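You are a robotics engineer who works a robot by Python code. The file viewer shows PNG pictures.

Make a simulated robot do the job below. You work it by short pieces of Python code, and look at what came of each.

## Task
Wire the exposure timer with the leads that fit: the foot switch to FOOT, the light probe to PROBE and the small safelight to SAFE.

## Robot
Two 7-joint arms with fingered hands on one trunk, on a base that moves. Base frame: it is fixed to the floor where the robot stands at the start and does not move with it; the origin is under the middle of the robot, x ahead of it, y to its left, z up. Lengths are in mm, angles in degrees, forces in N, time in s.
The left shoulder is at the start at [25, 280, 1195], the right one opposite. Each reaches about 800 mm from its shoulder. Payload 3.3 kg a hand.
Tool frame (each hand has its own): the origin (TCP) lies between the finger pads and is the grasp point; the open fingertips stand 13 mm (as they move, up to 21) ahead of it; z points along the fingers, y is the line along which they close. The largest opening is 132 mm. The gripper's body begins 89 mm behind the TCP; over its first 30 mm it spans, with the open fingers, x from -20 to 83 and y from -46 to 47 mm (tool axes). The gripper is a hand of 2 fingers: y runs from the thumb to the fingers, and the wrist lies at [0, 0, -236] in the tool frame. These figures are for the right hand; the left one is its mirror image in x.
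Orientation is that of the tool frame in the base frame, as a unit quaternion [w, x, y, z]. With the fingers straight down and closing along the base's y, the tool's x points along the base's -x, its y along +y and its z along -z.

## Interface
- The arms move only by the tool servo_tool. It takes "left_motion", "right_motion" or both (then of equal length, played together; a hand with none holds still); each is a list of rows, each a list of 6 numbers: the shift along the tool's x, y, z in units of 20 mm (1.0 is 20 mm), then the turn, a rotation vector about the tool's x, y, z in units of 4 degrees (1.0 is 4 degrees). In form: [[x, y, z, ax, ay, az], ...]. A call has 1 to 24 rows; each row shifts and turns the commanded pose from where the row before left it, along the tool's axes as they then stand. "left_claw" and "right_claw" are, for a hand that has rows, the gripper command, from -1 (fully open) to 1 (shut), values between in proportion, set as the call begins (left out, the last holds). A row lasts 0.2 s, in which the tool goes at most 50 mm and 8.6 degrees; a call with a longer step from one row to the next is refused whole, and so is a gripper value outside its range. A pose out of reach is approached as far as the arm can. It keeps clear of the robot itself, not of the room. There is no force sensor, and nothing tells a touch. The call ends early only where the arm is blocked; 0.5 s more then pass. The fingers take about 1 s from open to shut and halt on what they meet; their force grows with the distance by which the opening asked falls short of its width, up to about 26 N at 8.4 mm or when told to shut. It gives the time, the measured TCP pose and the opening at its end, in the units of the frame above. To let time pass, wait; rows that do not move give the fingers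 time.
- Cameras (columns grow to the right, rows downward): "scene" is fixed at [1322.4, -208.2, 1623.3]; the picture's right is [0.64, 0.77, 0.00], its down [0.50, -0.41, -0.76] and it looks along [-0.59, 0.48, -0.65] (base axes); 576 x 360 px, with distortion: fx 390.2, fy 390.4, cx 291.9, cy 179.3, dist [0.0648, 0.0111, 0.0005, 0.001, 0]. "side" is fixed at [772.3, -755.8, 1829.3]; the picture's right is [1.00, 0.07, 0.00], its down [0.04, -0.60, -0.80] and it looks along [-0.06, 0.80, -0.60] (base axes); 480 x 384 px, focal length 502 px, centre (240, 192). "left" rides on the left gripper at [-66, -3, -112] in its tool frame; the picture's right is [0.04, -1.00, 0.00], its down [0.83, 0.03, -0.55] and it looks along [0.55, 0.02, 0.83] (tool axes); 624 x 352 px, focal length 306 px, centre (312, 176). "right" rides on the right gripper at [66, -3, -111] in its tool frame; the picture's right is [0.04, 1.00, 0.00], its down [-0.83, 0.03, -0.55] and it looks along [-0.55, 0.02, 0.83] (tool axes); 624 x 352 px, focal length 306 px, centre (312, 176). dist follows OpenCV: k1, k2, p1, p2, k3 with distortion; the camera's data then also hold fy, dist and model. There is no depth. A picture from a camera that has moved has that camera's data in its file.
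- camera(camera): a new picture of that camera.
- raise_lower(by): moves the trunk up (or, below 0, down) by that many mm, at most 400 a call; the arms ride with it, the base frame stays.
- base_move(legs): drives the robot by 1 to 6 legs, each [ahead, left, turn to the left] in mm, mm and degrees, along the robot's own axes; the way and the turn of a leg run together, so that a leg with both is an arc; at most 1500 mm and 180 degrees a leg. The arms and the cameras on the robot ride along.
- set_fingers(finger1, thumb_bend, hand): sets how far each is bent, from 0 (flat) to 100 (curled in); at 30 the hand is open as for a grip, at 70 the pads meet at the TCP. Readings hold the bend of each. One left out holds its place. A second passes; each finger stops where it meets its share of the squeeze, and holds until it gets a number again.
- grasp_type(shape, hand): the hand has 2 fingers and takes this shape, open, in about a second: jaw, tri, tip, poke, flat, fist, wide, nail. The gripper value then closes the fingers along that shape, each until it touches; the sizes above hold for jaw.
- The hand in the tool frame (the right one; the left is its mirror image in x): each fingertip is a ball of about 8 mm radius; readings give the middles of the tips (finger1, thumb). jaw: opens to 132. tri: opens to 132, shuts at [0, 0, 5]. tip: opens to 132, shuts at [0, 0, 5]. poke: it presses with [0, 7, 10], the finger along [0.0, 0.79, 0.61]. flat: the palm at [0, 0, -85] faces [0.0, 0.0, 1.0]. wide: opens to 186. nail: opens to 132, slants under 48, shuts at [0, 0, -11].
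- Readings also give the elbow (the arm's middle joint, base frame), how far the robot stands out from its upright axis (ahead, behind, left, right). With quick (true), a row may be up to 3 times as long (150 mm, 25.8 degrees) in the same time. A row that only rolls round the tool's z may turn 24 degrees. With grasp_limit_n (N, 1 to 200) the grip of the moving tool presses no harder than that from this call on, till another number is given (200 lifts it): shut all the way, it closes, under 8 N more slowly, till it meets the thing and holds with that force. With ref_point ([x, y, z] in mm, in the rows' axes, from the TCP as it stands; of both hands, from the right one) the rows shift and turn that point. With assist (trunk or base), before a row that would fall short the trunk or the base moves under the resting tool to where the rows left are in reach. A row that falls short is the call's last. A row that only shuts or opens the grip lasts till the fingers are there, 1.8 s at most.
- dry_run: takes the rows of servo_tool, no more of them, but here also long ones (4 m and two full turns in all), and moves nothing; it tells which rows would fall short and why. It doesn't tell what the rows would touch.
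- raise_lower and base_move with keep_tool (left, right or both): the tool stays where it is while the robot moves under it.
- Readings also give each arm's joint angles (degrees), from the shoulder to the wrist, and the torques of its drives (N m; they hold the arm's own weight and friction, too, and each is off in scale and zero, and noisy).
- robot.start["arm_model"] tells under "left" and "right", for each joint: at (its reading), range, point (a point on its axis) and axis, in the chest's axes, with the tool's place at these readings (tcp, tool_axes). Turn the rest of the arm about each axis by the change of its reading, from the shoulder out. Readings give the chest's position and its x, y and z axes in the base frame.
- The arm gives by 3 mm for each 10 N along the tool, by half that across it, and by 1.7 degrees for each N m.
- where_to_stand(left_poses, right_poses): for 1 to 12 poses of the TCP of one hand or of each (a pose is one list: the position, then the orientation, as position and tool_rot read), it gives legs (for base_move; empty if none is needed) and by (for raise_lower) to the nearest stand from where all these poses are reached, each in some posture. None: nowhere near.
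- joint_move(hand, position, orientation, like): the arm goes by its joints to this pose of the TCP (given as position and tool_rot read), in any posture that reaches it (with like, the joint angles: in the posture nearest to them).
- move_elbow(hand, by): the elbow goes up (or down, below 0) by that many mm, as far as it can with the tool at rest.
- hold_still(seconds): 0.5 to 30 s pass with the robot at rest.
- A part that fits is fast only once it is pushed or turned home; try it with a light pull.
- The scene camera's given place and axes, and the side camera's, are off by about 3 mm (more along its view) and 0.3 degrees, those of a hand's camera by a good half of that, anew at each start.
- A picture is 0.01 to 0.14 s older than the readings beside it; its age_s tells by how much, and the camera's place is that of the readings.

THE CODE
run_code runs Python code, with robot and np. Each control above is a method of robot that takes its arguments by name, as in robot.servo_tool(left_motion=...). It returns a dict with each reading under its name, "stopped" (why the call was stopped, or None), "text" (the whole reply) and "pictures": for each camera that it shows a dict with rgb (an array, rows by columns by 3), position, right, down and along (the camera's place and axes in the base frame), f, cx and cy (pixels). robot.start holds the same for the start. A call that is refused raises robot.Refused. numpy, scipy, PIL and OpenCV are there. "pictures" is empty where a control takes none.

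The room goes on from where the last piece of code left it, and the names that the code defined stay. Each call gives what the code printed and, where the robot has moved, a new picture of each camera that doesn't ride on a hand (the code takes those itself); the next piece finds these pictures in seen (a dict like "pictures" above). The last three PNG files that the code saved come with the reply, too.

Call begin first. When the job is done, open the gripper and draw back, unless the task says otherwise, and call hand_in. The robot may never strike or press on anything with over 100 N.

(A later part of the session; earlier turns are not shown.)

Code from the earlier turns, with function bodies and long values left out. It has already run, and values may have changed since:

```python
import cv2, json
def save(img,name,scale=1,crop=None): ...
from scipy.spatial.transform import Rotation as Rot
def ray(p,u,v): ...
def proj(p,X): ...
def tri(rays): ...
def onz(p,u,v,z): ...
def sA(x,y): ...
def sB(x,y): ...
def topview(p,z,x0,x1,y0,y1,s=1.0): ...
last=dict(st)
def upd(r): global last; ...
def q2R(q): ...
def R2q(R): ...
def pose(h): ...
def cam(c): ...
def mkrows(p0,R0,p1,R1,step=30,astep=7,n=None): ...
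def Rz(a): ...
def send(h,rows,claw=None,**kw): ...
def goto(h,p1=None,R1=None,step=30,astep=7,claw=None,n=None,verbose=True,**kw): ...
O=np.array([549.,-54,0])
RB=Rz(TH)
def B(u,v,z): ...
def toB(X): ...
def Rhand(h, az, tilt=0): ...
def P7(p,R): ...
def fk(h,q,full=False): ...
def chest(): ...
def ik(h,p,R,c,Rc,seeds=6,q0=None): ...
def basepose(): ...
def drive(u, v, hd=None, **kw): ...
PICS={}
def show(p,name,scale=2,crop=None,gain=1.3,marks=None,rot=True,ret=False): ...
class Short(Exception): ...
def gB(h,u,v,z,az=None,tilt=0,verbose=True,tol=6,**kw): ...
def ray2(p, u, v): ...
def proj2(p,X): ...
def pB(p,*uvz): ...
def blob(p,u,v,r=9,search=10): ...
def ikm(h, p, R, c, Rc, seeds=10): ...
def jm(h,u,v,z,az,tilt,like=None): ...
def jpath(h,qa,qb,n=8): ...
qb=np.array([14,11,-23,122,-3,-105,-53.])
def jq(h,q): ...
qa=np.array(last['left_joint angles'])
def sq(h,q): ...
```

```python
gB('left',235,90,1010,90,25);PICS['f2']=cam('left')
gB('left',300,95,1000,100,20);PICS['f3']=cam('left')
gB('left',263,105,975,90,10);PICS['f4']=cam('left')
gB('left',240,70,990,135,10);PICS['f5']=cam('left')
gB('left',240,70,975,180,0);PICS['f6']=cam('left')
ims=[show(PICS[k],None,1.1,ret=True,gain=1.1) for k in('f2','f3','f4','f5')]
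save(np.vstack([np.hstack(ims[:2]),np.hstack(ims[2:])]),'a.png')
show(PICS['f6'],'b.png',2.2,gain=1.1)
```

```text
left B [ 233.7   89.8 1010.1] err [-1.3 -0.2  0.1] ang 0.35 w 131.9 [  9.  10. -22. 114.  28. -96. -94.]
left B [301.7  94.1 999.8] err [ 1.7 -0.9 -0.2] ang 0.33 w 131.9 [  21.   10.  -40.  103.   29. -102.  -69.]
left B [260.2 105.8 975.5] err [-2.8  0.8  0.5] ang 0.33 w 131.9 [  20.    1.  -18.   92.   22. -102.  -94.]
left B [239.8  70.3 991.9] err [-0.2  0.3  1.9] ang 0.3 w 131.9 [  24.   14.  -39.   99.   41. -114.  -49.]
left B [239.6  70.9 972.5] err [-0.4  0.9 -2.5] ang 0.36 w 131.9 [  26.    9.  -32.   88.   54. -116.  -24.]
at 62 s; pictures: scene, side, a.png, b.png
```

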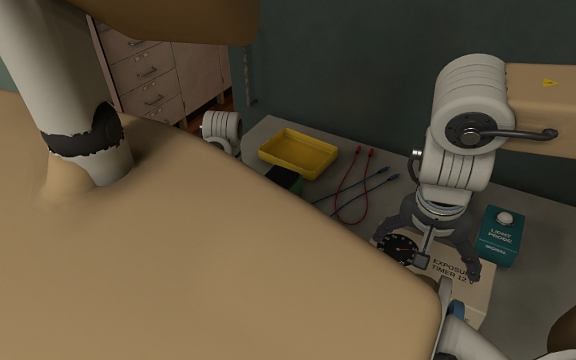

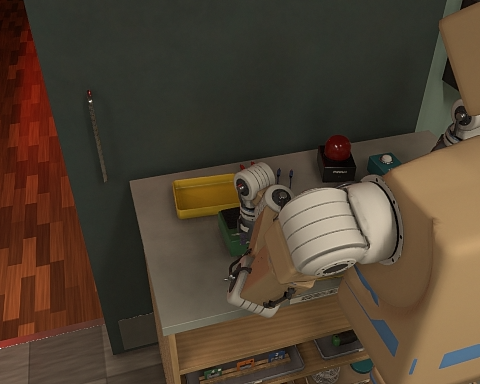

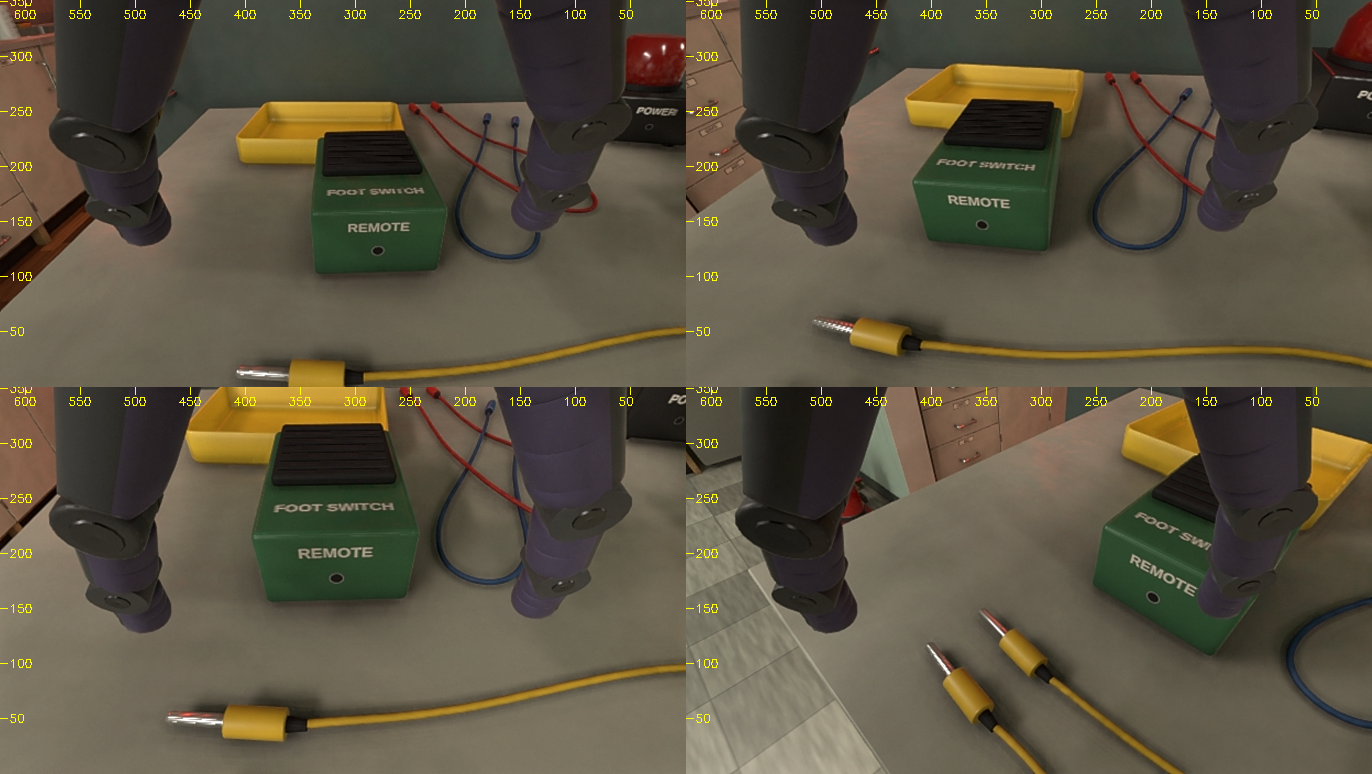

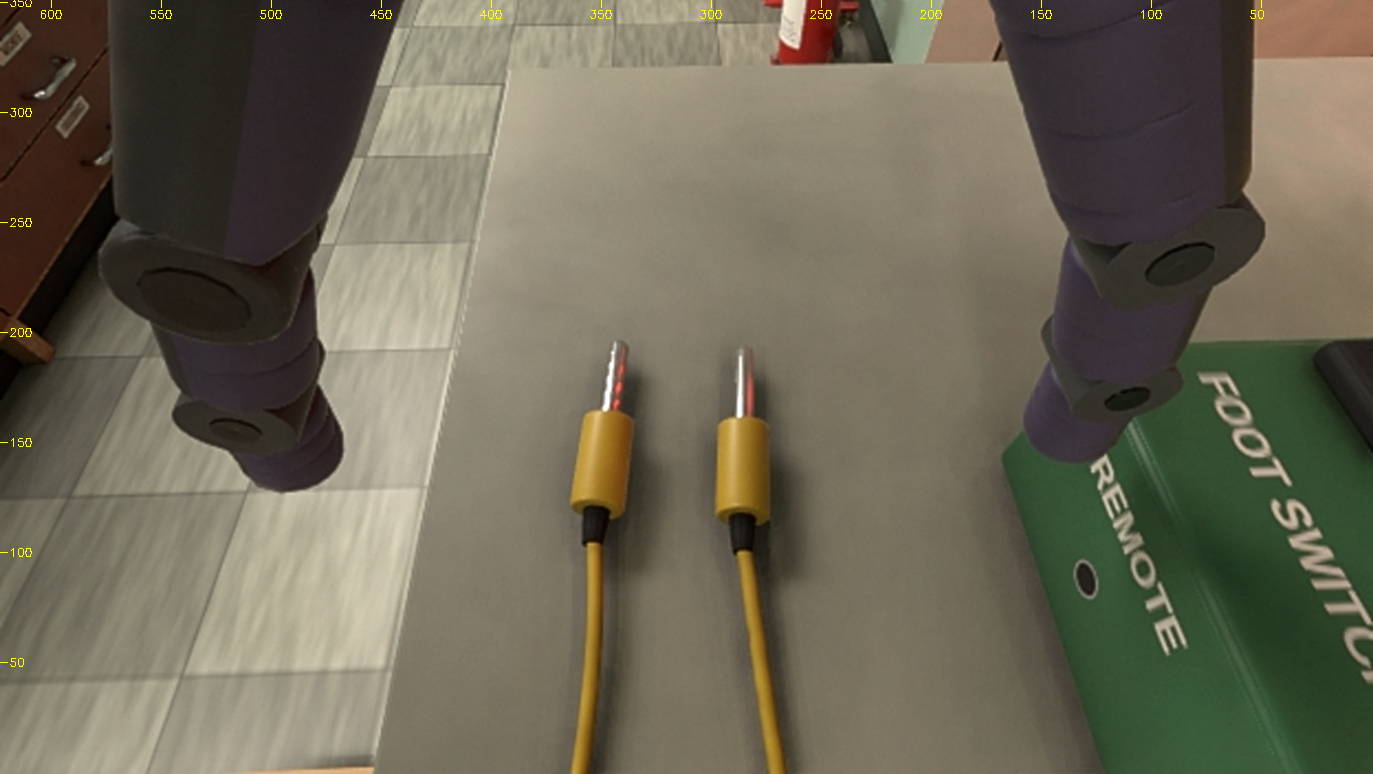

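```python
guess={'f1':(296,51),'f2':(280,123),'f3':(354,147),'f4':(318,177),'f5':(199,160),'f6':(129,88)}
OBS={}
rays=[]
for k,g in guess.items():
    p=PICS[k];b=blob(p,*g,search=3,r=9);print(k,np.round(b,2));rays.append(ray2(p,b[0],b[1]));OBS[k]=b[:2]
X,e=tri(rays);print(toB(X),np.round(e,2).tolist())
for k in guess: print(k,np.round(proj2(PICS[k],X)[0]-OBS[k],2))
def tool_cam(p):
    R=p['R'];return R.T@(p['position']-p['tcp']),R.T@np.stack([p['right'],p['down'],p['along']],1)
for k in guess:
    t,M=tool_cam(PICS[k]);print(np.round(t,2).tolist(),np.round(M.T.ravel(),4).tolist())
ims=[show(PICS['f4'],None,7,(330,20,490,80),ret=True,gain=1.1),show(PICS['f5'],None,7,(270,60,430,160),ret=True,gain=1.1)]
save(np.vstack(ims),'a.png')
show(PICS['f6'],'b.png',8,(260,90,380,205),gain=1.1)
```

```text
f1 [296.7  50.9   7.6   5.1]
f2 [279.6 123.3   8.5   6.1]
f3 [353.9 146.7   8.3   6.2]
f4 [317.1 177.3  10.1   6.7]
f5 [198.6 159.9   8.9   7.8]
f6 [129.9  88.    7.8  13.9]
[258.1 161.3 927.6] [0.96, 0.27, 1.43, 0.79, 0.4, 0.97]
f1 [0.1 1.2]
f2 [-0.3  0.1]
f3 [-1.9  0.1]
f4 [ 1.  -0.7]
f5 [0.5 0.4]
f6 [2.2 0.3]
[-66.37, -3.46, -112.3] [0.0413, -0.9992, -0.0004, 0.8319, 0.0345, -0.5539, 0.5535, 0.0226, 0.8326]
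[-65.72, -3.75, -111.8] [0.0404, -0.9992, -0.0004, 0.8324, 0.0339, -0.5531, 0.5526, 0.0221, 0.8333]
[-65.89, -4.93, -111.07] [0.0423, -0.9991, -0.0019, 0.8321, 0.0363, -0.5533, 0.553, 0.0218, 0.833]
[-64.94, -2.86, -109.66] [0.0425, -0.999, -0.0001, 0.8327, 0.0354, -0.5526, 0.552, 0.0234, 0.8334]
[-66.33, -4.08, -108.9] [0.0385, -0.9992, -0.0003, 0.831, 0.0323, -0.5554, 0.555, 0.0212, 0.8317]
[-64.63, -4.21, -110.46] [0.0397, -0.9992, 0.0003, 0.8312, 0.0328, -0.5549, 0.5545, 0.0222, 0.8318]
at 62 s; pictures: a.png, b.png
```

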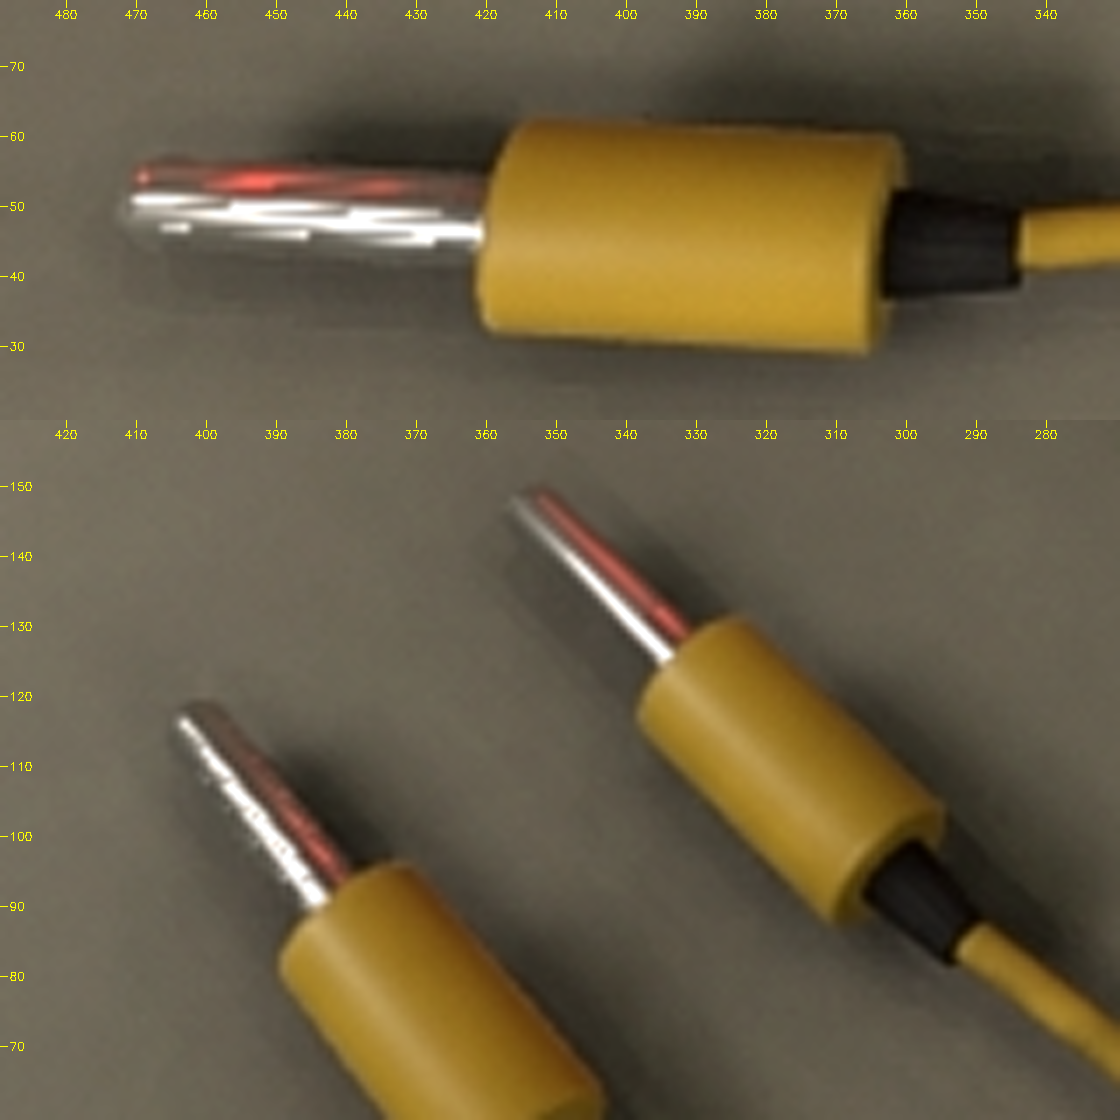

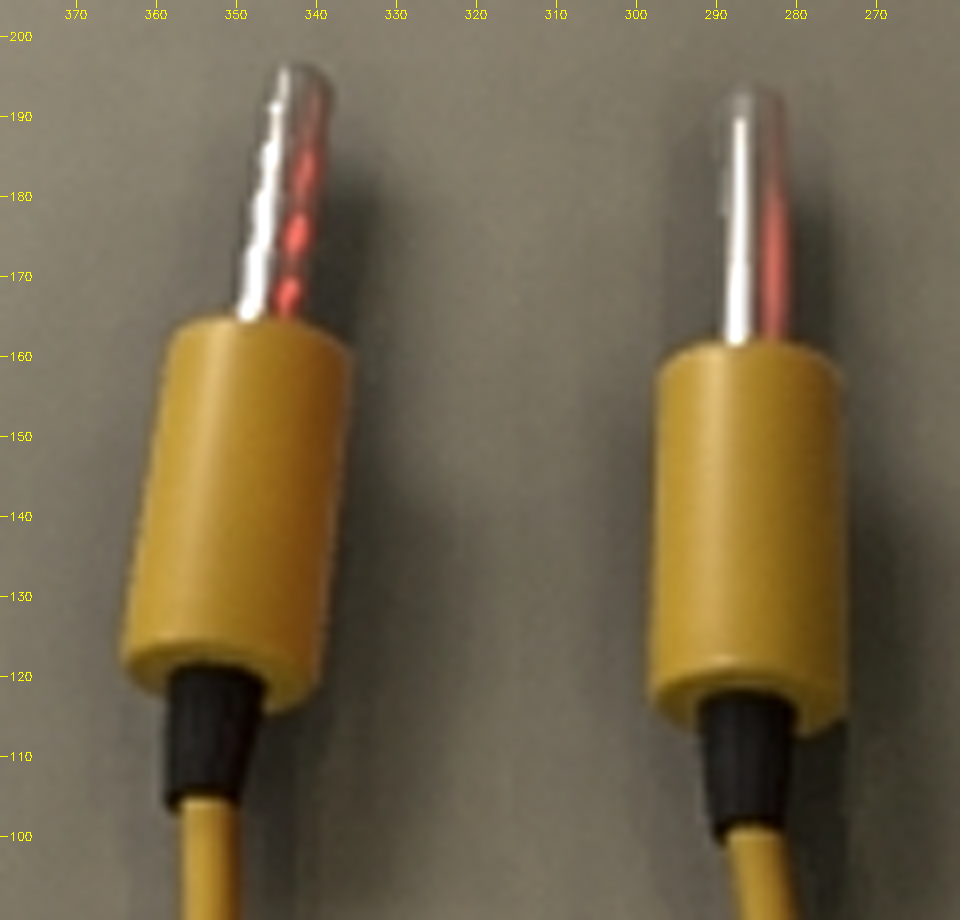

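```python
def rd(h):
    p=cam(h);t,M=tool_cam(p);b=blob(p,*proj2(p,X)[0],search=4,r=11)
    print('tcp',np.round(toB(p['tcp']),2).tolist(),'cam',np.round(toB(p['position']),2).tolist(),'t',np.round(t,2).tolist(),'blob',np.round(b[:2],2).tolist(),'res',np.round(proj2(p,X)[0]-b[:2],2).tolist(),last['time'])
    return p
rd('left')
upd(robot.hold_still(seconds=1));rd('left')
upd(robot.hold_still(seconds=1));rd('left')
send('left',[[0]*6]);rd('left')
for i in range(2):
    send('left',[[0,0,0.25,0,0,0]]);rd('left');upd(robot.hold_still(seconds=0.5));rd('left')
    send('left',[[0,0,-0.25,0,0,0]]);rd('left');upd(robot.hold_still(seconds=0.5));rd('left')
```

```text
tcp [239.62, 70.9, 972.5] cam [304.12, 65.93, 1083.0] t [-64.63, -4.21, -110.46] blob [129.92, 87.99] res [2.17, 0.33] 62.4
tcp [239.62, 70.9, 972.6] cam [303.74, 67.15, 1083.5] t [-64.25, -2.86, -110.85] blob [130.24, 88.29] res [4.63, 0.18] 63.4
tcp [239.72, 70.86, 972.6] cam [303.74, 67.15, 1083.5] t [-64.16, -2.82, -110.85] blob [130.21, 88.34] res [4.67, 0.15] 64.4
tcp [239.72, 70.86, 972.6] cam [303.74, 67.15, 1083.5] t [-64.16, -2.82, -110.85] blob [130.2, 88.3] res [4.68, 0.19] 64.6
tcp [239.95, 71.2, 967.9] cam [305.42, 66.5, 1077.8] t [-65.6, -3.81, -109.85] blob [125.49, 91.69] res [4.12, 4.29] 65.3
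tcp [239.95, 71.2, 967.9] cam [305.38, 66.41, 1077.8] t [-65.57, -3.91, -109.85] blob [125.66, 92.2] res [3.91, 3.63] 65.8
tcp [238.33, 70.33, 972.4] cam [305.1, 66.51, 1082.1] t [-66.69, -3.02, -109.78] blob [129.38, 87.81] res [3.98, 4.38] 66.3
tcp [238.36, 70.42, 972.3] cam [305.18, 66.7, 1082.1] t [-66.94, -2.83, -109.75] blob [129.43, 88.06] res [4.07, 4.34] 66.8
tcp [239.29, 70.6, 967.2] cam [304.85, 67.26, 1076.9] t [-65.7, -2.46, -109.64] blob [124.27, 91.86] res [5.5, 2.96] 67.5
tcp [239.35, 70.47, 967.2] cam [305.0, 67.09, 1076.9] t [-65.79, -2.49, -109.64] blob [123.8, 92.96] res [5.81, 2.12] 68.0
tcp [240.2, 70.46, 972.6] cam [305.24, 65.49, 1082.3] t [-65.19, -3.95, -109.65] blob [128.97, 88.21] res [2.9, 3.78] 68.4
tcp [240.33, 70.52, 972.5] cam [305.35, 65.77, 1082.2] t [-65.16, -3.86, -109.65] blob [128.92, 88.56] res [3.05, 3.87] 68.9
at 69 s; pictures: scene, side
```

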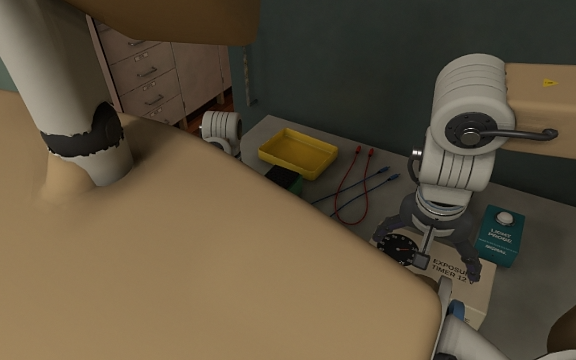

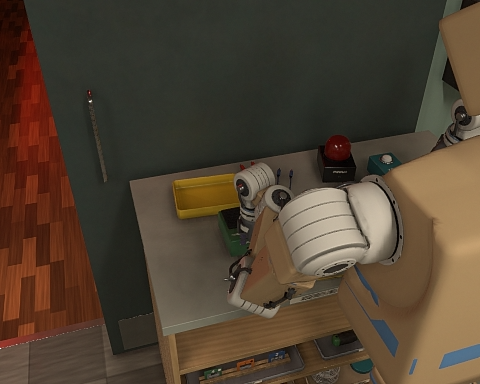

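```python
CMD={}
def sync(h=None):
    for k in ([h] if h else ['left','right']): CMD[k]=pose(k)
sync()
def mv(h,p1=None,R1=None,step=30,astep=7,claw=None,n=None,verbose=True,tol=6,pad=0,**kw):
    p0,R0=CMD[h]
    p1=p0 if p1 is None else np.array(p1,float); R1=R0 if R1 is None else R1
    r=send(h,mkrows(p0,R0,p1,R1,step,astep,n)+[[0.]*6]*pad,claw,**kw)
    CMD[h]=(p1,R1)
    p,Rm=pose(h);e=toB(p)-toB(p1);a=np.degrees(Rot.from_matrix(Rm@R1.T).as_rotvec())@RB
    if verbose: print(h,'cmd',toB(p1),'err',e,'ang',a,'w',last[h+'_width'],np.round(last[h+'_joint angles']))
    if np.linalg.norm(e)>tol or np.linalg.norm(a)>3 or r.get('stopped'):
        print(r['text'][:700]);sync(h);raise Short()
    return r
def gB(h,u,v,z,az=None,tilt=0,**kw): return mv(h,B(u,v,z),None if az is None else Rhand(h,az,tilt),**kw)
def dB(h,du=0,dv=0,dz=0,**kw): return mv(h,CMD[h][0]+RB@np.array([du,dv,dz],float),None,**kw)
def dry(h,*wps):
    p0,R0=CMD[h];rows=[]
    for (u,v,z,az,tl) in wps:
        p1,R1=B(u,v,z),Rhand(h,az,tl);rows+=mkrows(p0,R0,p1,R1,60,15);p0,R0=p1,R1
    r=robot.dry_run(**{h+'_motion':rows[:24]});print(len(rows),r['text'][:600])
print(toB(pose('right')[0]),last['right_joint angles'])
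dry('right',(520,40,1050,135,20),(470,70,1010,180,30))
```

```text
[ 653.7   20.7 1136.4] [103.8, 23.7, -98.0, 126.1, -83.8, -6.0, 102.3]
8 every row is in reach
right fingertips at the last pose, as now bent (base frame): [[987.0, 112.0, 1005.0], [933.0, 250.0, 1004.0]]
at 69 s; pictures: scene, side
```

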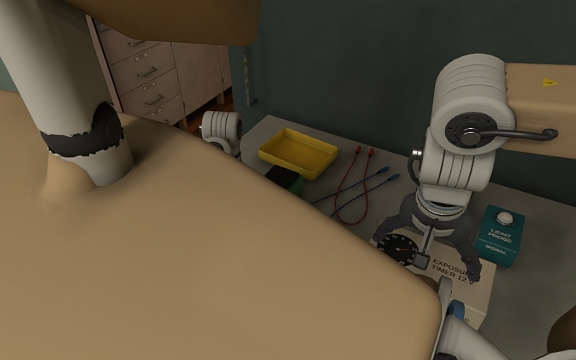

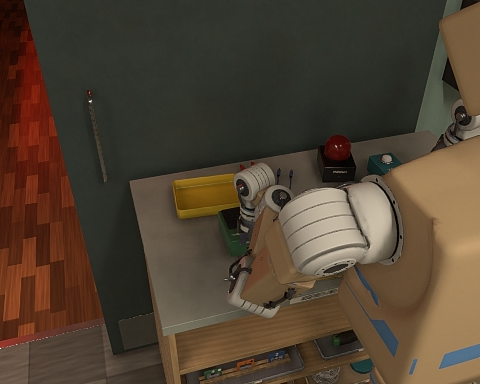

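```python
gB('right',520,40,1050,135,20)
gB('right',410,65,985,180,35)
def claw(h,c,n=4,**kw):
    r=send(h,[[0.]*6]*n,c,**kw);print(h,'w',last[h+'_width'],last[h+'_fingertips'],last[h+'_bend']);return r
claw('left',0.7)
a1=cam('left');b1=cam('right')
upd(robot.grasp_type(shape='nail',hand='left'))
claw('left',0.7)
a2=cam('left');b2=cam('right')
ims=[show(k,None,1.1,ret=True,gain=1.3) for k in(a1,b1,a2,b2)]
save(np.vstack([np.hstack(ims[:2]),np.hstack(ims[2:])]),'a.png')
uv=pB(b1,240,70,980)
save(np.hstack([show(k,None,4,(uv[0]-80,uv[1]-40,uv[0]+80,uv[1]+130),ret=True,gain=2) for k in(b1,b2)]),'b.png')
```

```text
right cmd [ 520.   40. 1050.] err [ 0.4  0.6 -3.3] ang [-0.3 -0.2  0. ] w 131.9 [  93.   10. -110.  105.  -58.  -18.   47.]
right cmd [410.  65. 985.] err [ 1.8  0.7 -1.6] ang [ 0.1 -0.2  0.1] w 131.9 [  80.    1. -117.   69.  -28.   10.  -16.]
left w 20.1 [[-0.3, 17.8, 5.0], [-0.2, -17.4, 5.3]] [64.0, 64.0]
left w 19.4 [[-0.2, 17.7, -11.2], [0.7, -19.4, -10.6]] [70.0, 54.0]
at 80 s; pictures: scene, side, a.png, b.png
```

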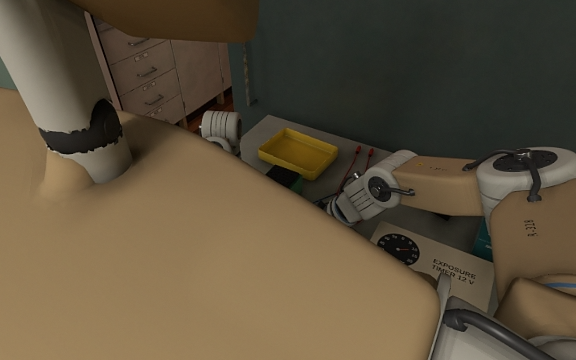

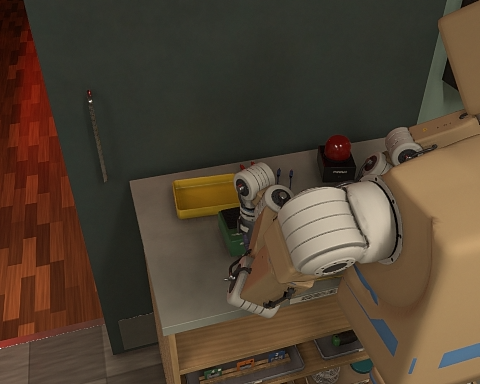

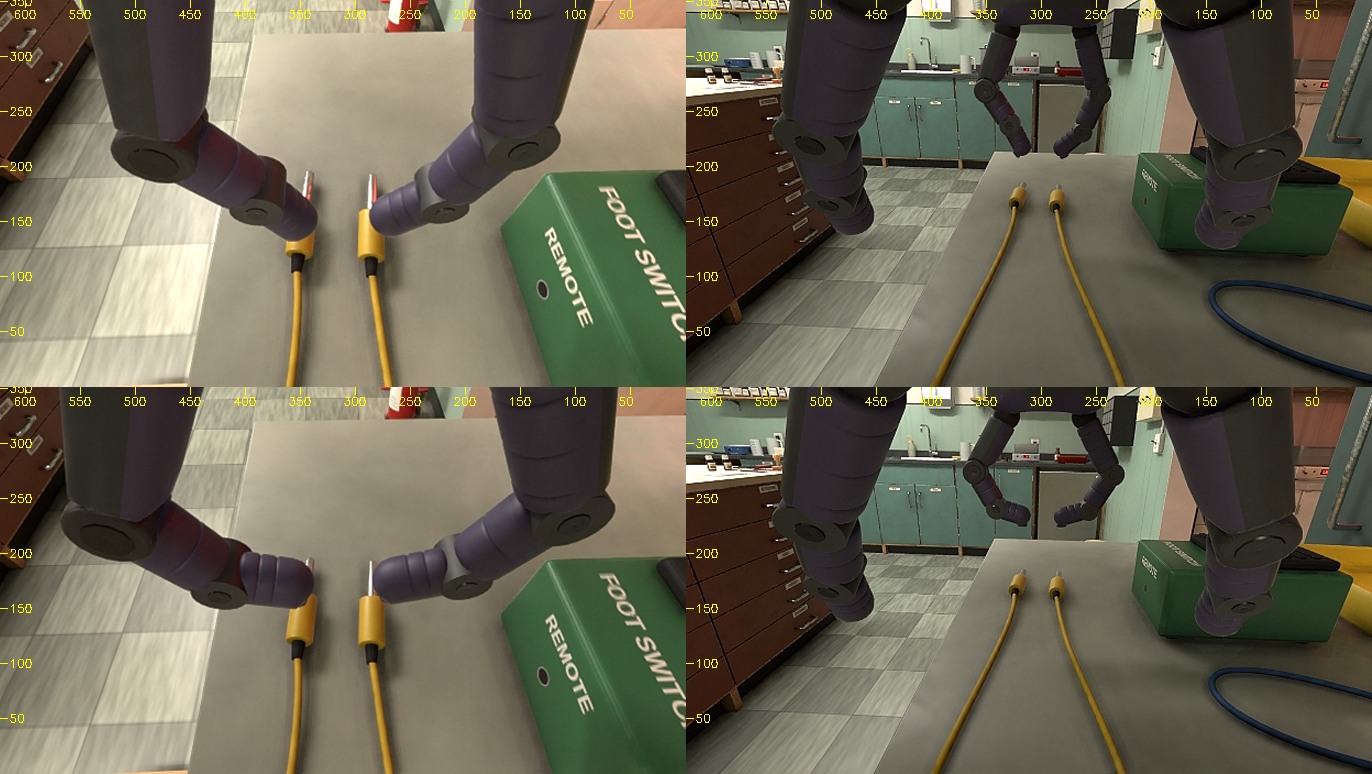

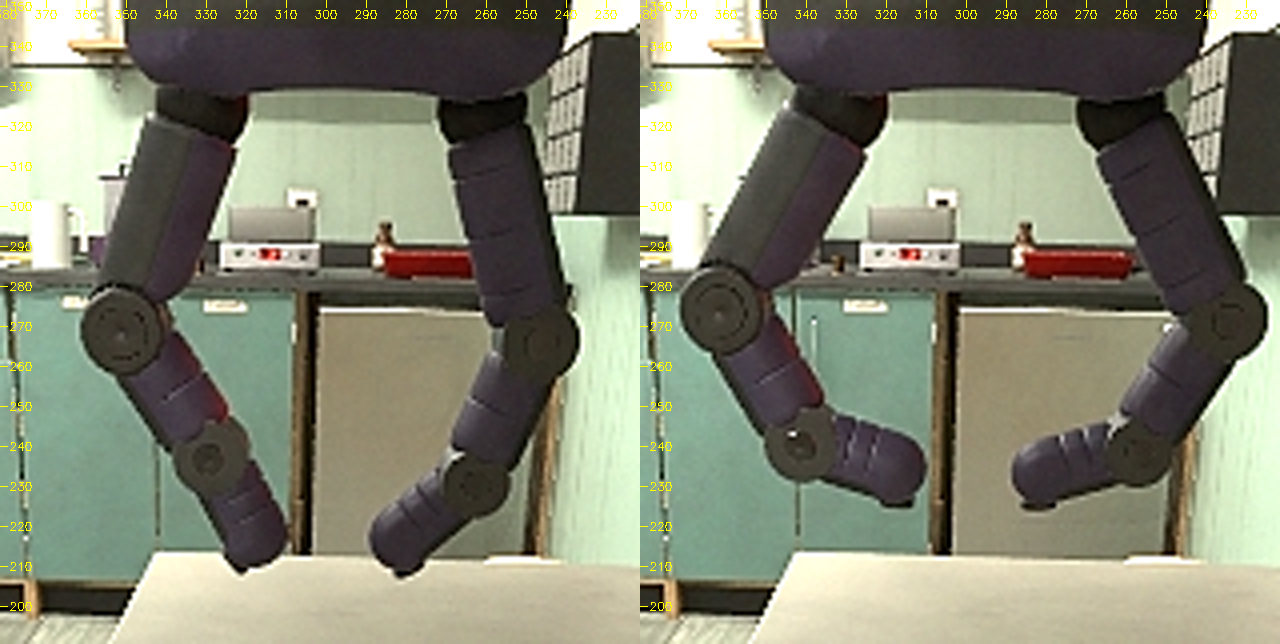

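```python
upd(robot.grasp_type(shape='jaw',hand='left'))
def T(obs):
    X,e=tri([ray2(PICS[k],*uv) for k,uv in obs.items()]);return toB(X),np.round(e,1)
print(T({'f4':(343.5,45),'f5':(291,85),'f6':(284.3,101)}))
print(T({'f4':(471,51),'f5':(353.5,148),'f6':(285.2,191)}))
from scipy.ndimage import map_coordinates
def frame(az,el):
    a=np.radians(az);e=np.radians(el)
    d=np.array([np.cos(a)*np.cos(e),np.sin(a)*np.cos(e),np.sin(e)]);s=np.array([-np.sin(a),np.cos(a),0]);return d,s,np.cross(d,s)
def circ(c,az,el,off,r,n=32):
    d,s,w=frame(az,el);t=np.linspace(0,2*np.pi,n,endpoint=False)
    return np.array(c)+off*d+r*(np.outer(np.cos(t),s)+np.outer(np.sin(t),w))
def Bn(P): return O+np.atleast_2d(P)@RB.T
def hull(p,pts):
    uv=proj2(p,Bn(pts)).astype(np.float32);return cv2.convexHull(uv)[:,0,:]
def softmask(polys,roi,ss=6):
    x0,y0,x1,y1=roi;m=np.zeros(((y1-y0)*ss,(x1-x0)*ss),np.uint8)
    for po in polys:
        q=((po-[x0,y0]+0.5)*ss-0.5)*16
        cv2.fillConvexPoly(m,np.round(q).astype(np.int32),255,cv2.LINE_8,4)
    return cv2.resize(m.astype(np.float32)/255,(x1-x0,y1-y0),interpolation=cv2.INTER_AREA)
def colmask(p,col):
    im=p['rgb'].astype(float);R,G,Bl=im[...,0],im[...,1],im[...,2];s=R+G+Bl+20
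    if col=='y': return np.clip(((R+G-2*Bl)/s-0.25)/0.25,0,1)*(R>G)
    if col=='r': return np.clip(((2*R-G-Bl)/s-0.3)/0.4,0,1)
    if col=='b': return np.clip(((Bl-R)/s+0.02)/0.14,0,1)
def overlay(p,polys,crop,scale=8,gain=1.3,marks=None):
    im=show(p,None,scale,crop,gain=gain,ret=True,marks=marks)
    x0,y0=max(int(round(crop[0])),0),max(int(round(crop[1])),0);h,w=im.shape[:2]
    for po in polys:
        q=(np.array(po)-[x0,y0]+0.5)*scale-0.5;q=np.array([w-1,h-1])-q
        cv2.polylines(im,[np.round(q*16).astype(np.int32)],True,(0,255,255),1,cv2.LINE_AA,4)
    return im
PL={'y':dict(r=8,L=30,pr=3.17,pl=28,sl=10,sr=4)}
def plugpolys(p,c,az,el,m):
    L=m['L']
    return [hull(p,np.vstack([circ(c,az,el,-L/2,m['r']),circ(c,az,el,L/2,m['r'])])),
            hull(p,np.vstack([circ(c,az,el,L/2,m['pr']),circ(c,az,el,L/2+m['pl'],m['pr'])])),
            hull(p,np.vstack([circ(c,az,el,-L/2,m['sr']),circ(c,az,el,-L/2-m['sl'],m['sr']*0.75)]))]
from scipy.optimize import minimize
def fitplug(ps,col,c0,az0,el0=0,free=('u','v','z','az'),ign=None,m=None):
    m=dict(m or PL[col]);val=dict(u=c0[0],v=c0[1],z=c0[2],az=az0,el=el0,r=m['r'],L=m['L'])
    data=[]
    for i,p in enumerate(ps):
        po=plugpolys(p,c0,az0,el0,m);lo=np.maximum(np.floor(po[0].min(0))-9,0).astype(int);hi=np.minimum(np.ceil(po[0].max(0))+9,[624,352]).astype(int)
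        roi=(lo[0],lo[1],hi[0],hi[1]);cm=colmask(p,col)[lo[1]:hi[1],lo[0]:hi[0]]
        W=np.ones_like(cm) if ign is None or ign[i] is None else 1-ign[i][lo[1]:hi[1],lo[0]:hi[0]]
        data.append((p,roi,cm,W))
    def res(x,sg):
        v=dict(val);v.update(zip(free,x));mm=dict(m,r=v['r'],L=v['L']);c=[v['u'],v['v'],v['z']];out=[]
        for p,roi,cm,W in data:
            po=plugpolys(p,c,v['az'],v['el'],mm)
            tail=hull(p,np.vstack([circ(c,v['az'],v['el'],-mm['L']/2,mm['sr']+.7),circ(c,v['az'],v['el'],-mm['L']/2-25,mm['sr']+.7)]))
            w=W*(1-softmask([tail],roi,3))
            out.append(cv2.GaussianBlur(((softmask([po[0]],roi)-cm)*w).astype(np.float32),(0,0),sg).ravel())
        return np.concatenate(out).astype(float)
    x=np.array([val[k] for k in free],float);stp=np.array([0.8 if k in('az','el') else 0.25 for k in free])
    for sg in(2,2,1,1,0.7,0.7,0.7):
        r0=res(x,sg);J=np.stack([(res(x+np.eye(len(x))[i]*stp[i],sg)-res(x-np.eye(len(x))[i]*stp[i],sg))/(2*stp[i]) for i in range(len(x))],1)
        x=x-np.linalg.solve(J.T@J+1e-2*np.eye(len(x)),J.T@r0)
    val.update(zip(free,x));return {k:round(float(v),2) for k,v in val.items()}
def showfit(ps,f,col,name,scale=6,half=(70,60),gain=1.3):
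    m=dict(PL[col],r=f['r'],L=f['L']);c=[f['u'],f['v'],f['z']];ims=[]
    for p in ps:
        uv=pB(p,*(np.array(c)+frame(f['az'],f['el'])[0]*m['pl']/3))
        cr=[int(np.clip(uv[0]-half[0],0,624-2*half[0])),int(np.clip(uv[1]-half[1],0,352-2*half[1]))];cr+=[cr[0]+2*half[0],cr[1]+2*half[1]]
        ims.append(overlay(p,plugpolys(p,c,f['az'],f['el'],m),cr,scale,gain))
    save(np.hstack(ims),name)
ps=[PICS[k] for k in('f3','f4','f5','f6')]
f=fitplug(ps,'y',(218,87,910),180,free=('u','v','z','az','r','L'));print(f)
showfit(ps[1:],f,'y','a.png',4,(60,60))
f2=fitplug(ps[2:],'y',(214,46,910),174,free=('u','v','z','az','r','L'));print(f2)
```

```text
(array([241.3,  85.4, 905.7]), array([0.6, 0.7, 0.9]))
(array([173. ,  91.7, 905.5]), array([0.3, 0.1, 0.4]))
{'u': 216.22, 'v': 87.23, 'z': 905.08, 'az': 175.23, 'el': 0.0, 'r': 7.64, 'L': 27.96}
{'u': 212.12, 'v': 46.21, 'z': 904.16, 'az': 175.35, 'el': 0.0, 'r': 7.66, 'L': 27.98}
at 81 s; pictures: scene, side, a.png
```

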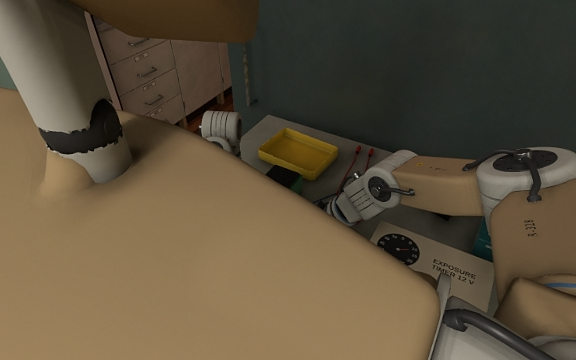

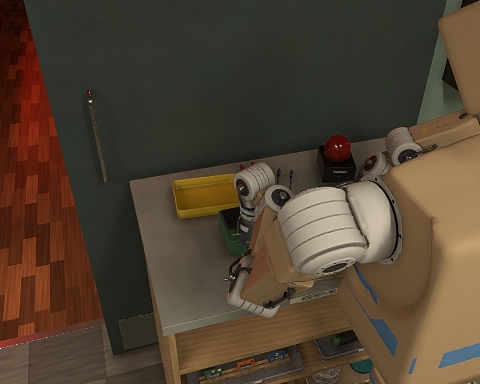

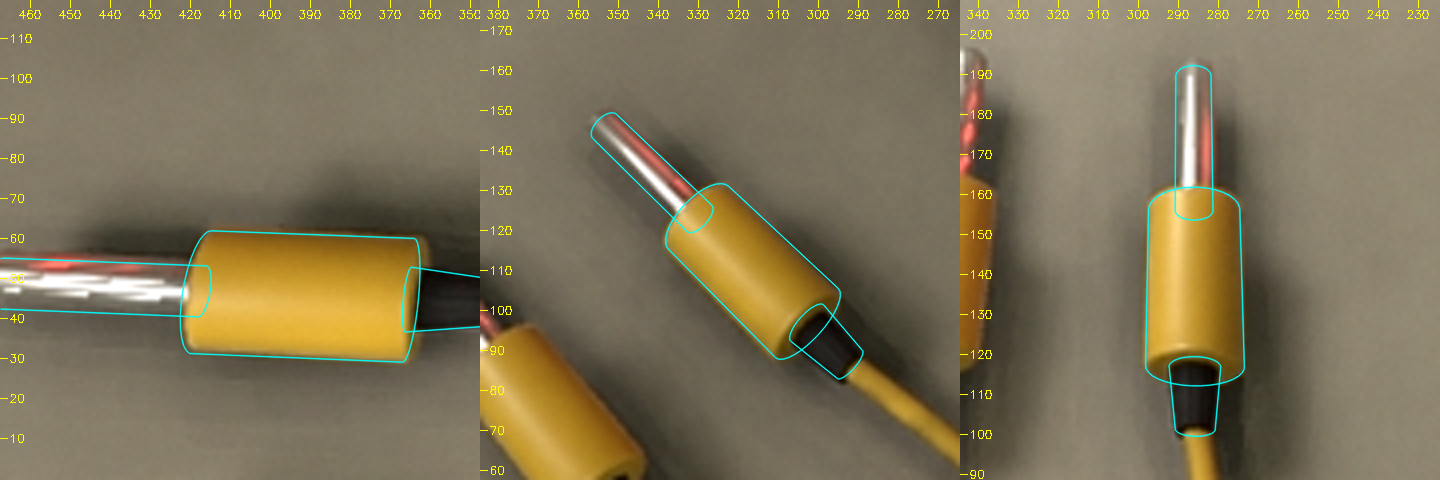

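```python
PL['y'].update(r=7.55,L=28,pl=30)
def edgefit(p,a,b,w=4,sign=0,n=30):
    # a,b: pixel end points near an edge; returns refined end points
    g=cv2.GaussianBlur(p['rgb'].astype(np.float32).mean(2),(0,0),0.7);a=np.array(a,float);b=np.array(b,float)
    t=(b-a)/np.linalg.norm(b-a);nn=np.array([-t[1],t[0]]);ss=np.linspace(0,1,n);offs=np.arange(-w,w+.01,0.1);out=[]
    for s in ss:
        q=a+(b-a)*s+np.outer(offs,nn);val=map_coordinates(g,[q[:,1],q[:,0]],order=3);d=np.gradient(val)
        d=np.abs(d) if sign==0 else d*sign
        out.append(offs[d.argmax()])
    out=np.array(out);k=np.ones(n,bool)
    for _ in range(4):
        c=np.polyfit(ss[k],out[k],1);e=np.abs(out-np.polyval(c,ss));k=e<max(0.3,2*np.median(e))
    return a+nn*c[1],b+nn*(c[0]+c[1]),float(np.median(e))
def edgeaz(p,a,b,z,**kw):
    a,b,e=edgefit(p,a,b,**kw);A=toB(onz(p,*(a+.5),z));Bq=toB(onz(p,*(b+.5),z));d=Bq-A
    return round(float(np.degrees(np.arctan2(d[1],d[0]))),2),A,Bq,round(e,2)
show(PICS['f4'],'a.png',6,(230,140,410,280),gain=1.5)
print(edgeaz(PICS['f4'],(372,157.5),(260,160),902))
print(edgeaz(PICS['f2'],(330,103),(232,106),902))
print(edgeaz(PICS['f3'],(400,133),(300,124.5),902))
print(edgeaz(PICS['f1'],(340,40),(250,29.5),902))
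print('timer')
print(edgeaz(PICS['timer1'],(445,99),(150,88),902))
print(edgeaz(PICS['timer2'],(372,116.5),(90,103),902))
print(edgeaz(PICS['timer3'],(505,119),(230,106),902))
print(edgeaz(PICS['timer4'],(420,97),(175,87),902))
```

```text
(-0.68, array([218.8, 166.9, 902. ]), array([300.3, 165.9, 902. ]), 0.15)
(-0.4, array([218. , 166.7, 902. ]), array([298.8, 166.1, 902. ]), 0.12)
(-0.56, array([213.2, 166.4, 902. ]), array([297.1, 165.6, 902. ]), 0.11)
(-0.58, array([218.6, 164.9, 902. ]), array([299.1, 164.1, 902. ]), 0.14)
timer
(-0.2, array([555.1,  89.2, 902. ]), array([778.8,  88.4, 902. ]), 0.07)
(-0.49, array([553.3,  87.8, 902. ]), array([774.4,  85.9, 902. ]), 0.11)
(-0.34, array([553.7,  89.8, 902. ]), array([777.6,  88.5, 902. ]), 0.1)
(-0.39, array([556.3,  87.1, 902. ]), array([776.3,  85.6, 902. ]), 0.1)
at 81 s; pictures: a.png
```

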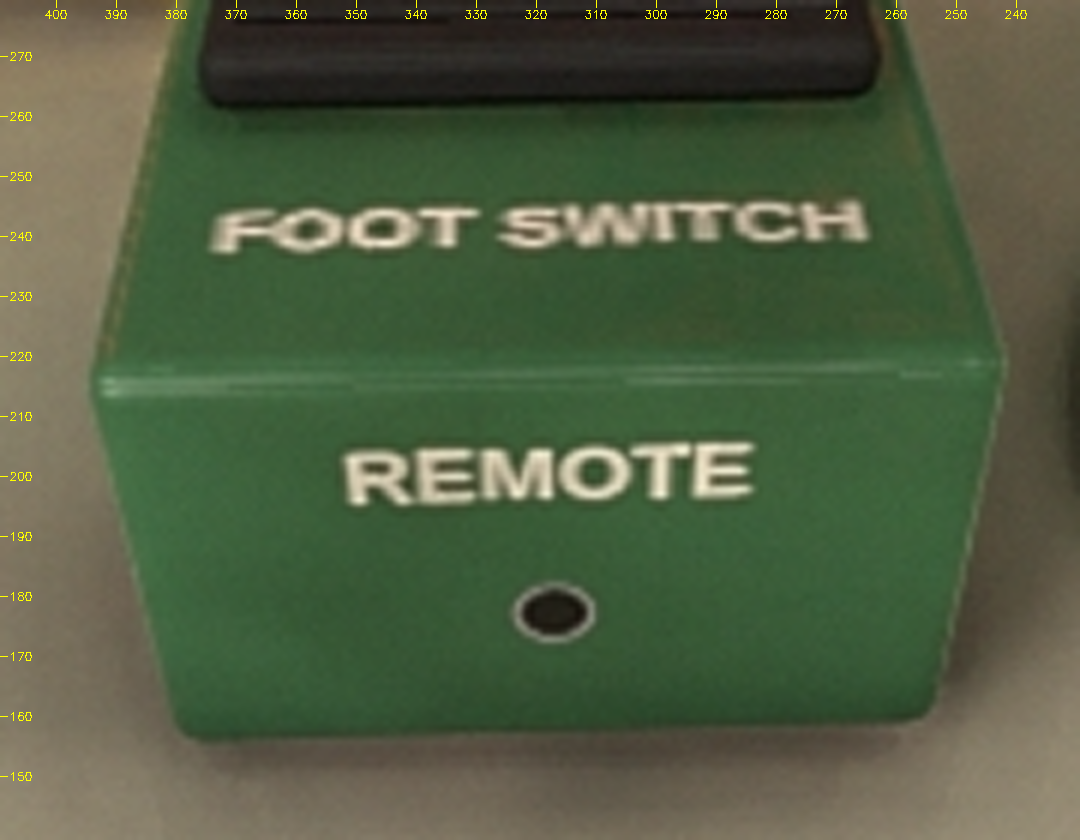

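```python
def cw(w): return float(1-2*w/131.9)
claw('left',cw(26))
gB('left',219,87,960,175.3,10)
gB('left',219,87,926,175.3,10,step=10,pad=2)
a=cam('left');b=cam('right')
fa=fitplug([a],'y',(216,87,905),175.3,free=('u','v','az'));print(fa)
save(np.hstack([show(a,None,4,(230,70,400,230),ret=True),show(b,None,8,(240,135,325,215),ret=True,gain=2)]),'a.png')
```

```text
left w 26.4 [[0.1, 21.3, 4.5], [0.4, -21.3, 5.3]] [62.0, 62.0]
left cmd [219.  87. 960.] err [-0.9 -1.9  0.1] ang [-0.5  0.2 -0.2] w 26.4 [  30.   10.  -39.   81.   49. -112.  -22.]
left cmd [219.  87. 926.] err [-0.1 -2.2 -0.2] ang [-0.5  0.2 -0.1] w 26.4 [  27.    5.  -34.   74.   48. -103.  -24.]
{'u': 217.33, 'v': 86.34, 'z': 905.0, 'az': 174.9, 'el': 0.0, 'r': 7.55, 'L': 28.0}
at 87 s; pictures: scene, side, a.png
```

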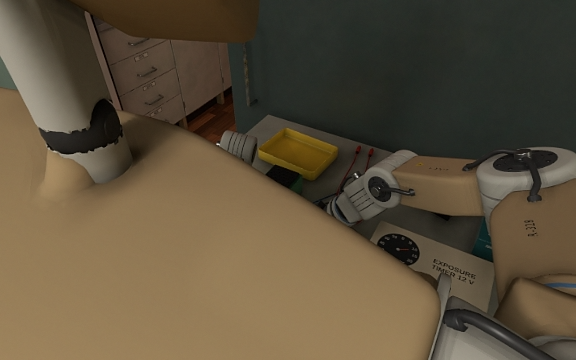

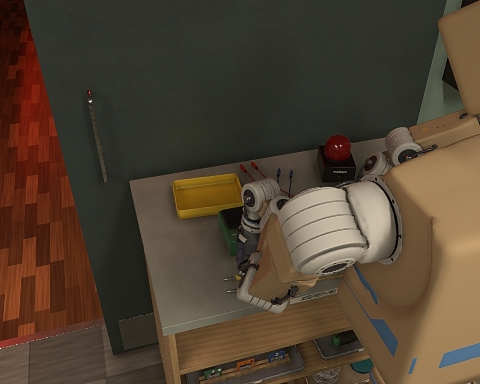

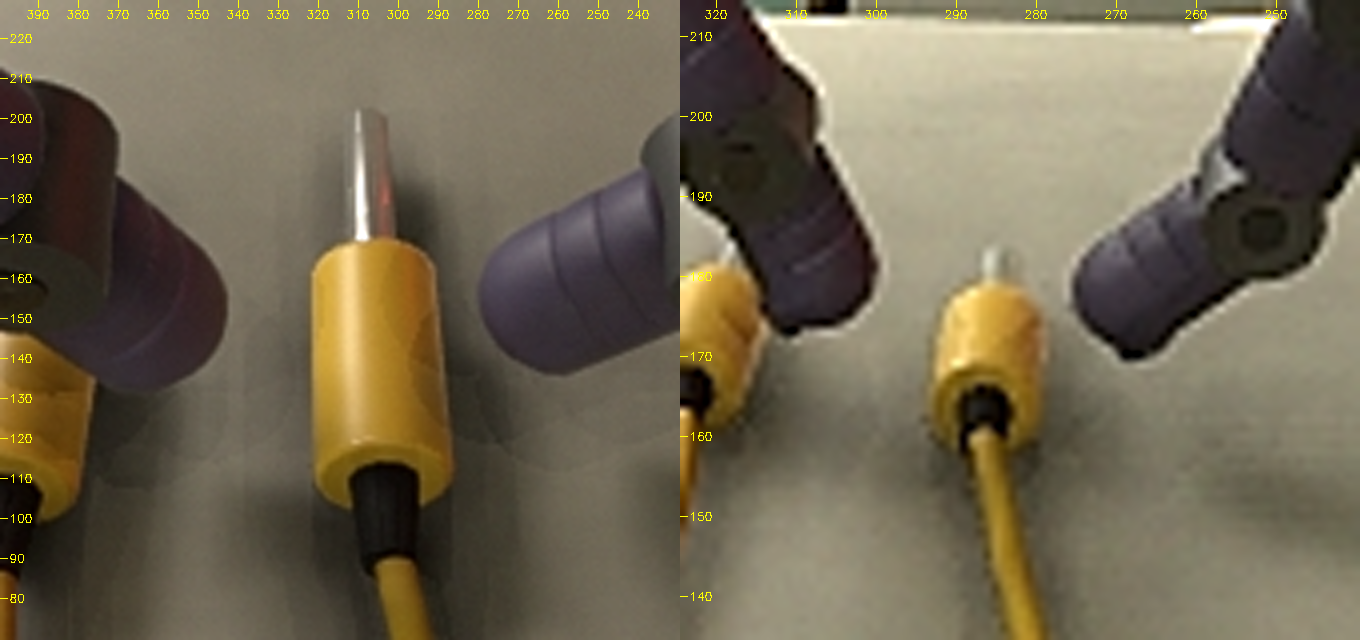

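```python
def tips(h,p=None):
    tcp,R=pose(h);return [tcp+R@np.array(t) for t in last[h+'_fingertips']]
def ballpoly(p,Xc,r=8):
    uv=proj2(p,Xc)[0];d=(Xc-p['position'])@p['along'];t=np.linspace(0,2*np.pi,40,endpoint=False)
    return uv+p['f']*r/d*np.stack([np.cos(t),np.sin(t)],1)
tp=tips('left');print([toB(t) for t in tp])
fb=fitplug([b],'y',(216,87,905),175.3,free=('v','z'));print(fb)
fab=fitplug([a,b],'y',(216,87,905),175.3,free=('u','v','z'));print(fab)
i1=overlay(a,[ballpoly(a,t) for t in tp]+plugpolys(a,(fa['u'],fa['v'],fa['z']),175,0,PL['y']),(230,70,400,230),4)
i2=overlay(b,[ballpoly(b,t) for t in tp]+plugpolys(b,(fa['u'],fa['v'],fa['z']),175,0,PL['y']),(240,135,325,215),8,gain=2)
save(np.hstack([i1,i2]),'a.png')
```

```text
[array([219.7, 106.1, 921.2]), array([215.8,  63.6, 920.8])]
{'u': 216.0, 'v': 90.84, 'z': 903.54, 'az': 175.3, 'el': 0.0, 'r': 7.55, 'L': 28.0}
{'u': 217.08, 'v': 86.49, 'z': 904.66, 'az': 175.3, 'el': 0.0, 'r': 7.55, 'L': 28.0}
at 87 s; pictures: a.png
```

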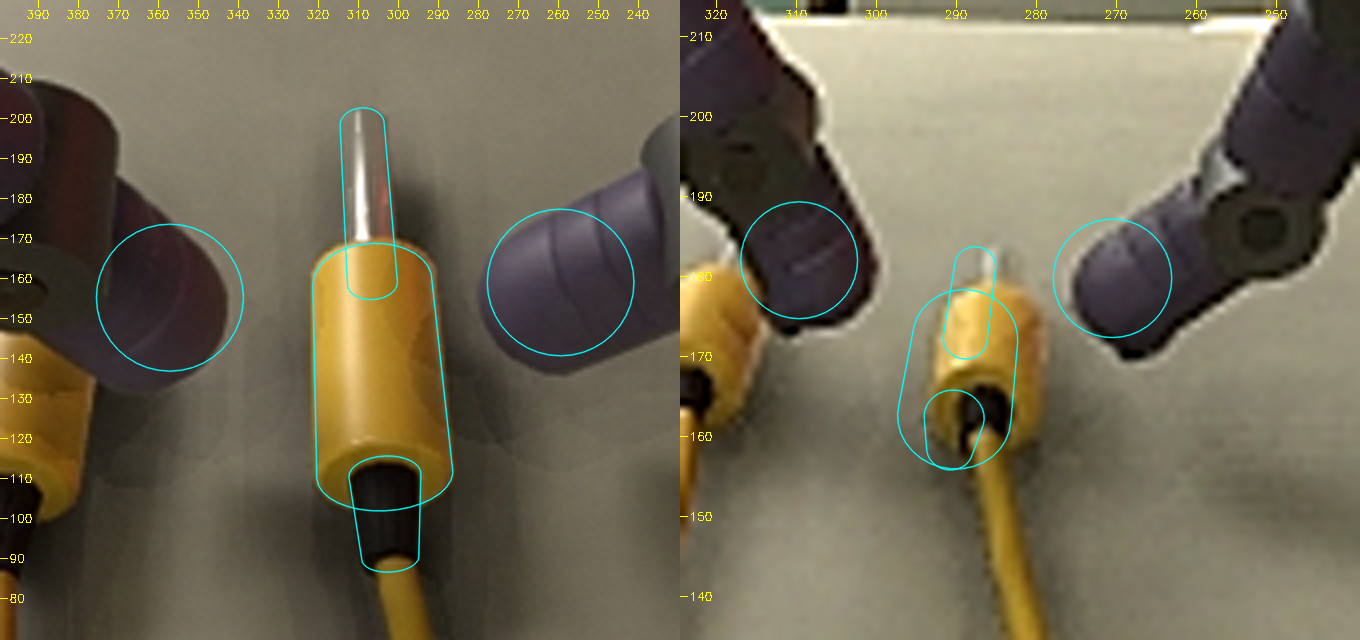

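```python
def track(p0,p1,box):
    x0,y0,x1,y1=box
    g0=cv2.cvtColor(p0['rgb'],cv2.COLOR_RGB2GRAY).astype(np.float32);g1=cv2.cvtColor(p1['rgb'],cv2.COLOR_RGB2GRAY).astype(np.float32)
    t=g0[y0:y1,x0:x1];s=25;X0=max(x0-s,0);Y0=max(y0-s,0);w=g1[Y0:y1+s,X0:x1+s]
    r=cv2.matchTemplate(w,t,cv2.TM_CCOEFF_NORMED);j,i=np.unravel_index(r.argmax(),r.shape)
    def sub(a,b,c): return 0.5*(a-c)/(a-2*b+c)
    di=sub(r[j,i-1],r[j,i],r[j,i+1]) if 0<i<r.shape[1]-1 else 0;dj=sub(r[j-1,i],r[j,i],r[j+1,i]) if 0<j<r.shape[0]-1 else 0
    return np.round([i+di+X0-x0,j+dj+Y0-y0,r.max()],2).tolist()
dB('left',0.5,2.3,-7,step=5,pad=1)
a0=cam('left');b0=cam('right')
for i in range(6):
    dB('left',0,0,-1,pad=1)
    a=cam('left');b=cam('right')
    print('   plug in left',track(a0,a,(290,90,335,185)),'finger in right',track(b0,b,(245,165,275,200)),last['left_fingertips'])
save(np.hstack([show(a,None,4,(230,70,400,230),ret=True),show(b,None,8,(240,135,325,215),ret=True,gain=2)]),'a.png')
```

```text
left cmd [219.5  89.3 919. ] err [-0.  -0.7  0.6] ang [-0.4  0.2 -0.2] w 26.4 [  27.    4.  -32.   71.   47. -100.  -25.]
left cmd [219.5  89.3 918. ] err [ 0.9 -1.4  0.4] ang [-0.4  0.2 -0.2] w 26.4 [  27.    4.  -32.   71.   47. -100.  -25.]
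   plug in left [0.2, 1.73, 0.99] finger in right [0.17, -0.81, 0.99] [[0.1, 21.3, 4.5], [0.4, -21.3, 5.3]]
left cmd [219.5  89.3 917. ] err [ 1.8 -1.3  0. ] ang [-0.4  0.2 -0.2] w 26.4 [  27.    4.  -32.   71.   47. -100.  -25.]
   plug in left [-0.92, 2.79, 1.0] finger in right [1.02, -1.74, 0.98] [[0.1, 21.3, 4.5], [0.4, -21.3, 5.3]]
left cmd [219.5  89.3 916. ] err [ 2.1 -1.7 -0.5] ang [-0.4  0.2 -0.1] w 26.4 [  27.    4.  -31.   71.   47. -100.  -25.]
   plug in left [0.45, 4.46, 0.98] finger in right [0.35, -2.68, 0.97] [[0.1, 21.3, 4.5], [0.4, -21.3, 5.3]]
left cmd [219.5  89.3 915. ] err [ 1.5 -1.8  0. ] ang [-0.2  0.  -0.1] w 26.7 [ 27.   4. -31.  71.  47. -99. -25.]
   plug in left [0.12, 4.28, 0.99] finger in right [0.3, -2.89, 0.97] [[0.1, 21.3, 4.5], [0.4, -21.3, 5.3]]
left cmd [219.5  89.3 914. ] err [ 2.  -1.3  1. ] ang [-0.2  0.  -0.1] w 24.9 [ 27.   3. -31.  70.  47. -99. -25.]
   plug in left [1.31, 4.95, 0.99] finger in right [0.22, -3.06, 0.97] [[0.0, 20.3, 4.8], [0.4, -21.3, 5.3]]
left cmd [219.5  89.3 913. ] err [ 2.  -1.1  2. ] ang [-0.2  0.  -0.1] w 24.9 [ 27.   3. -31.  70.  47. -99. -25.]
   plug in left [1.76, 4.9, 0.99] finger in right [0.25, -3.0, 0.97] [[0.0, 20.3, 4.8], [0.4, -21.3, 5.3]]
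at 92 s; pictures: scene, side, a.png
```

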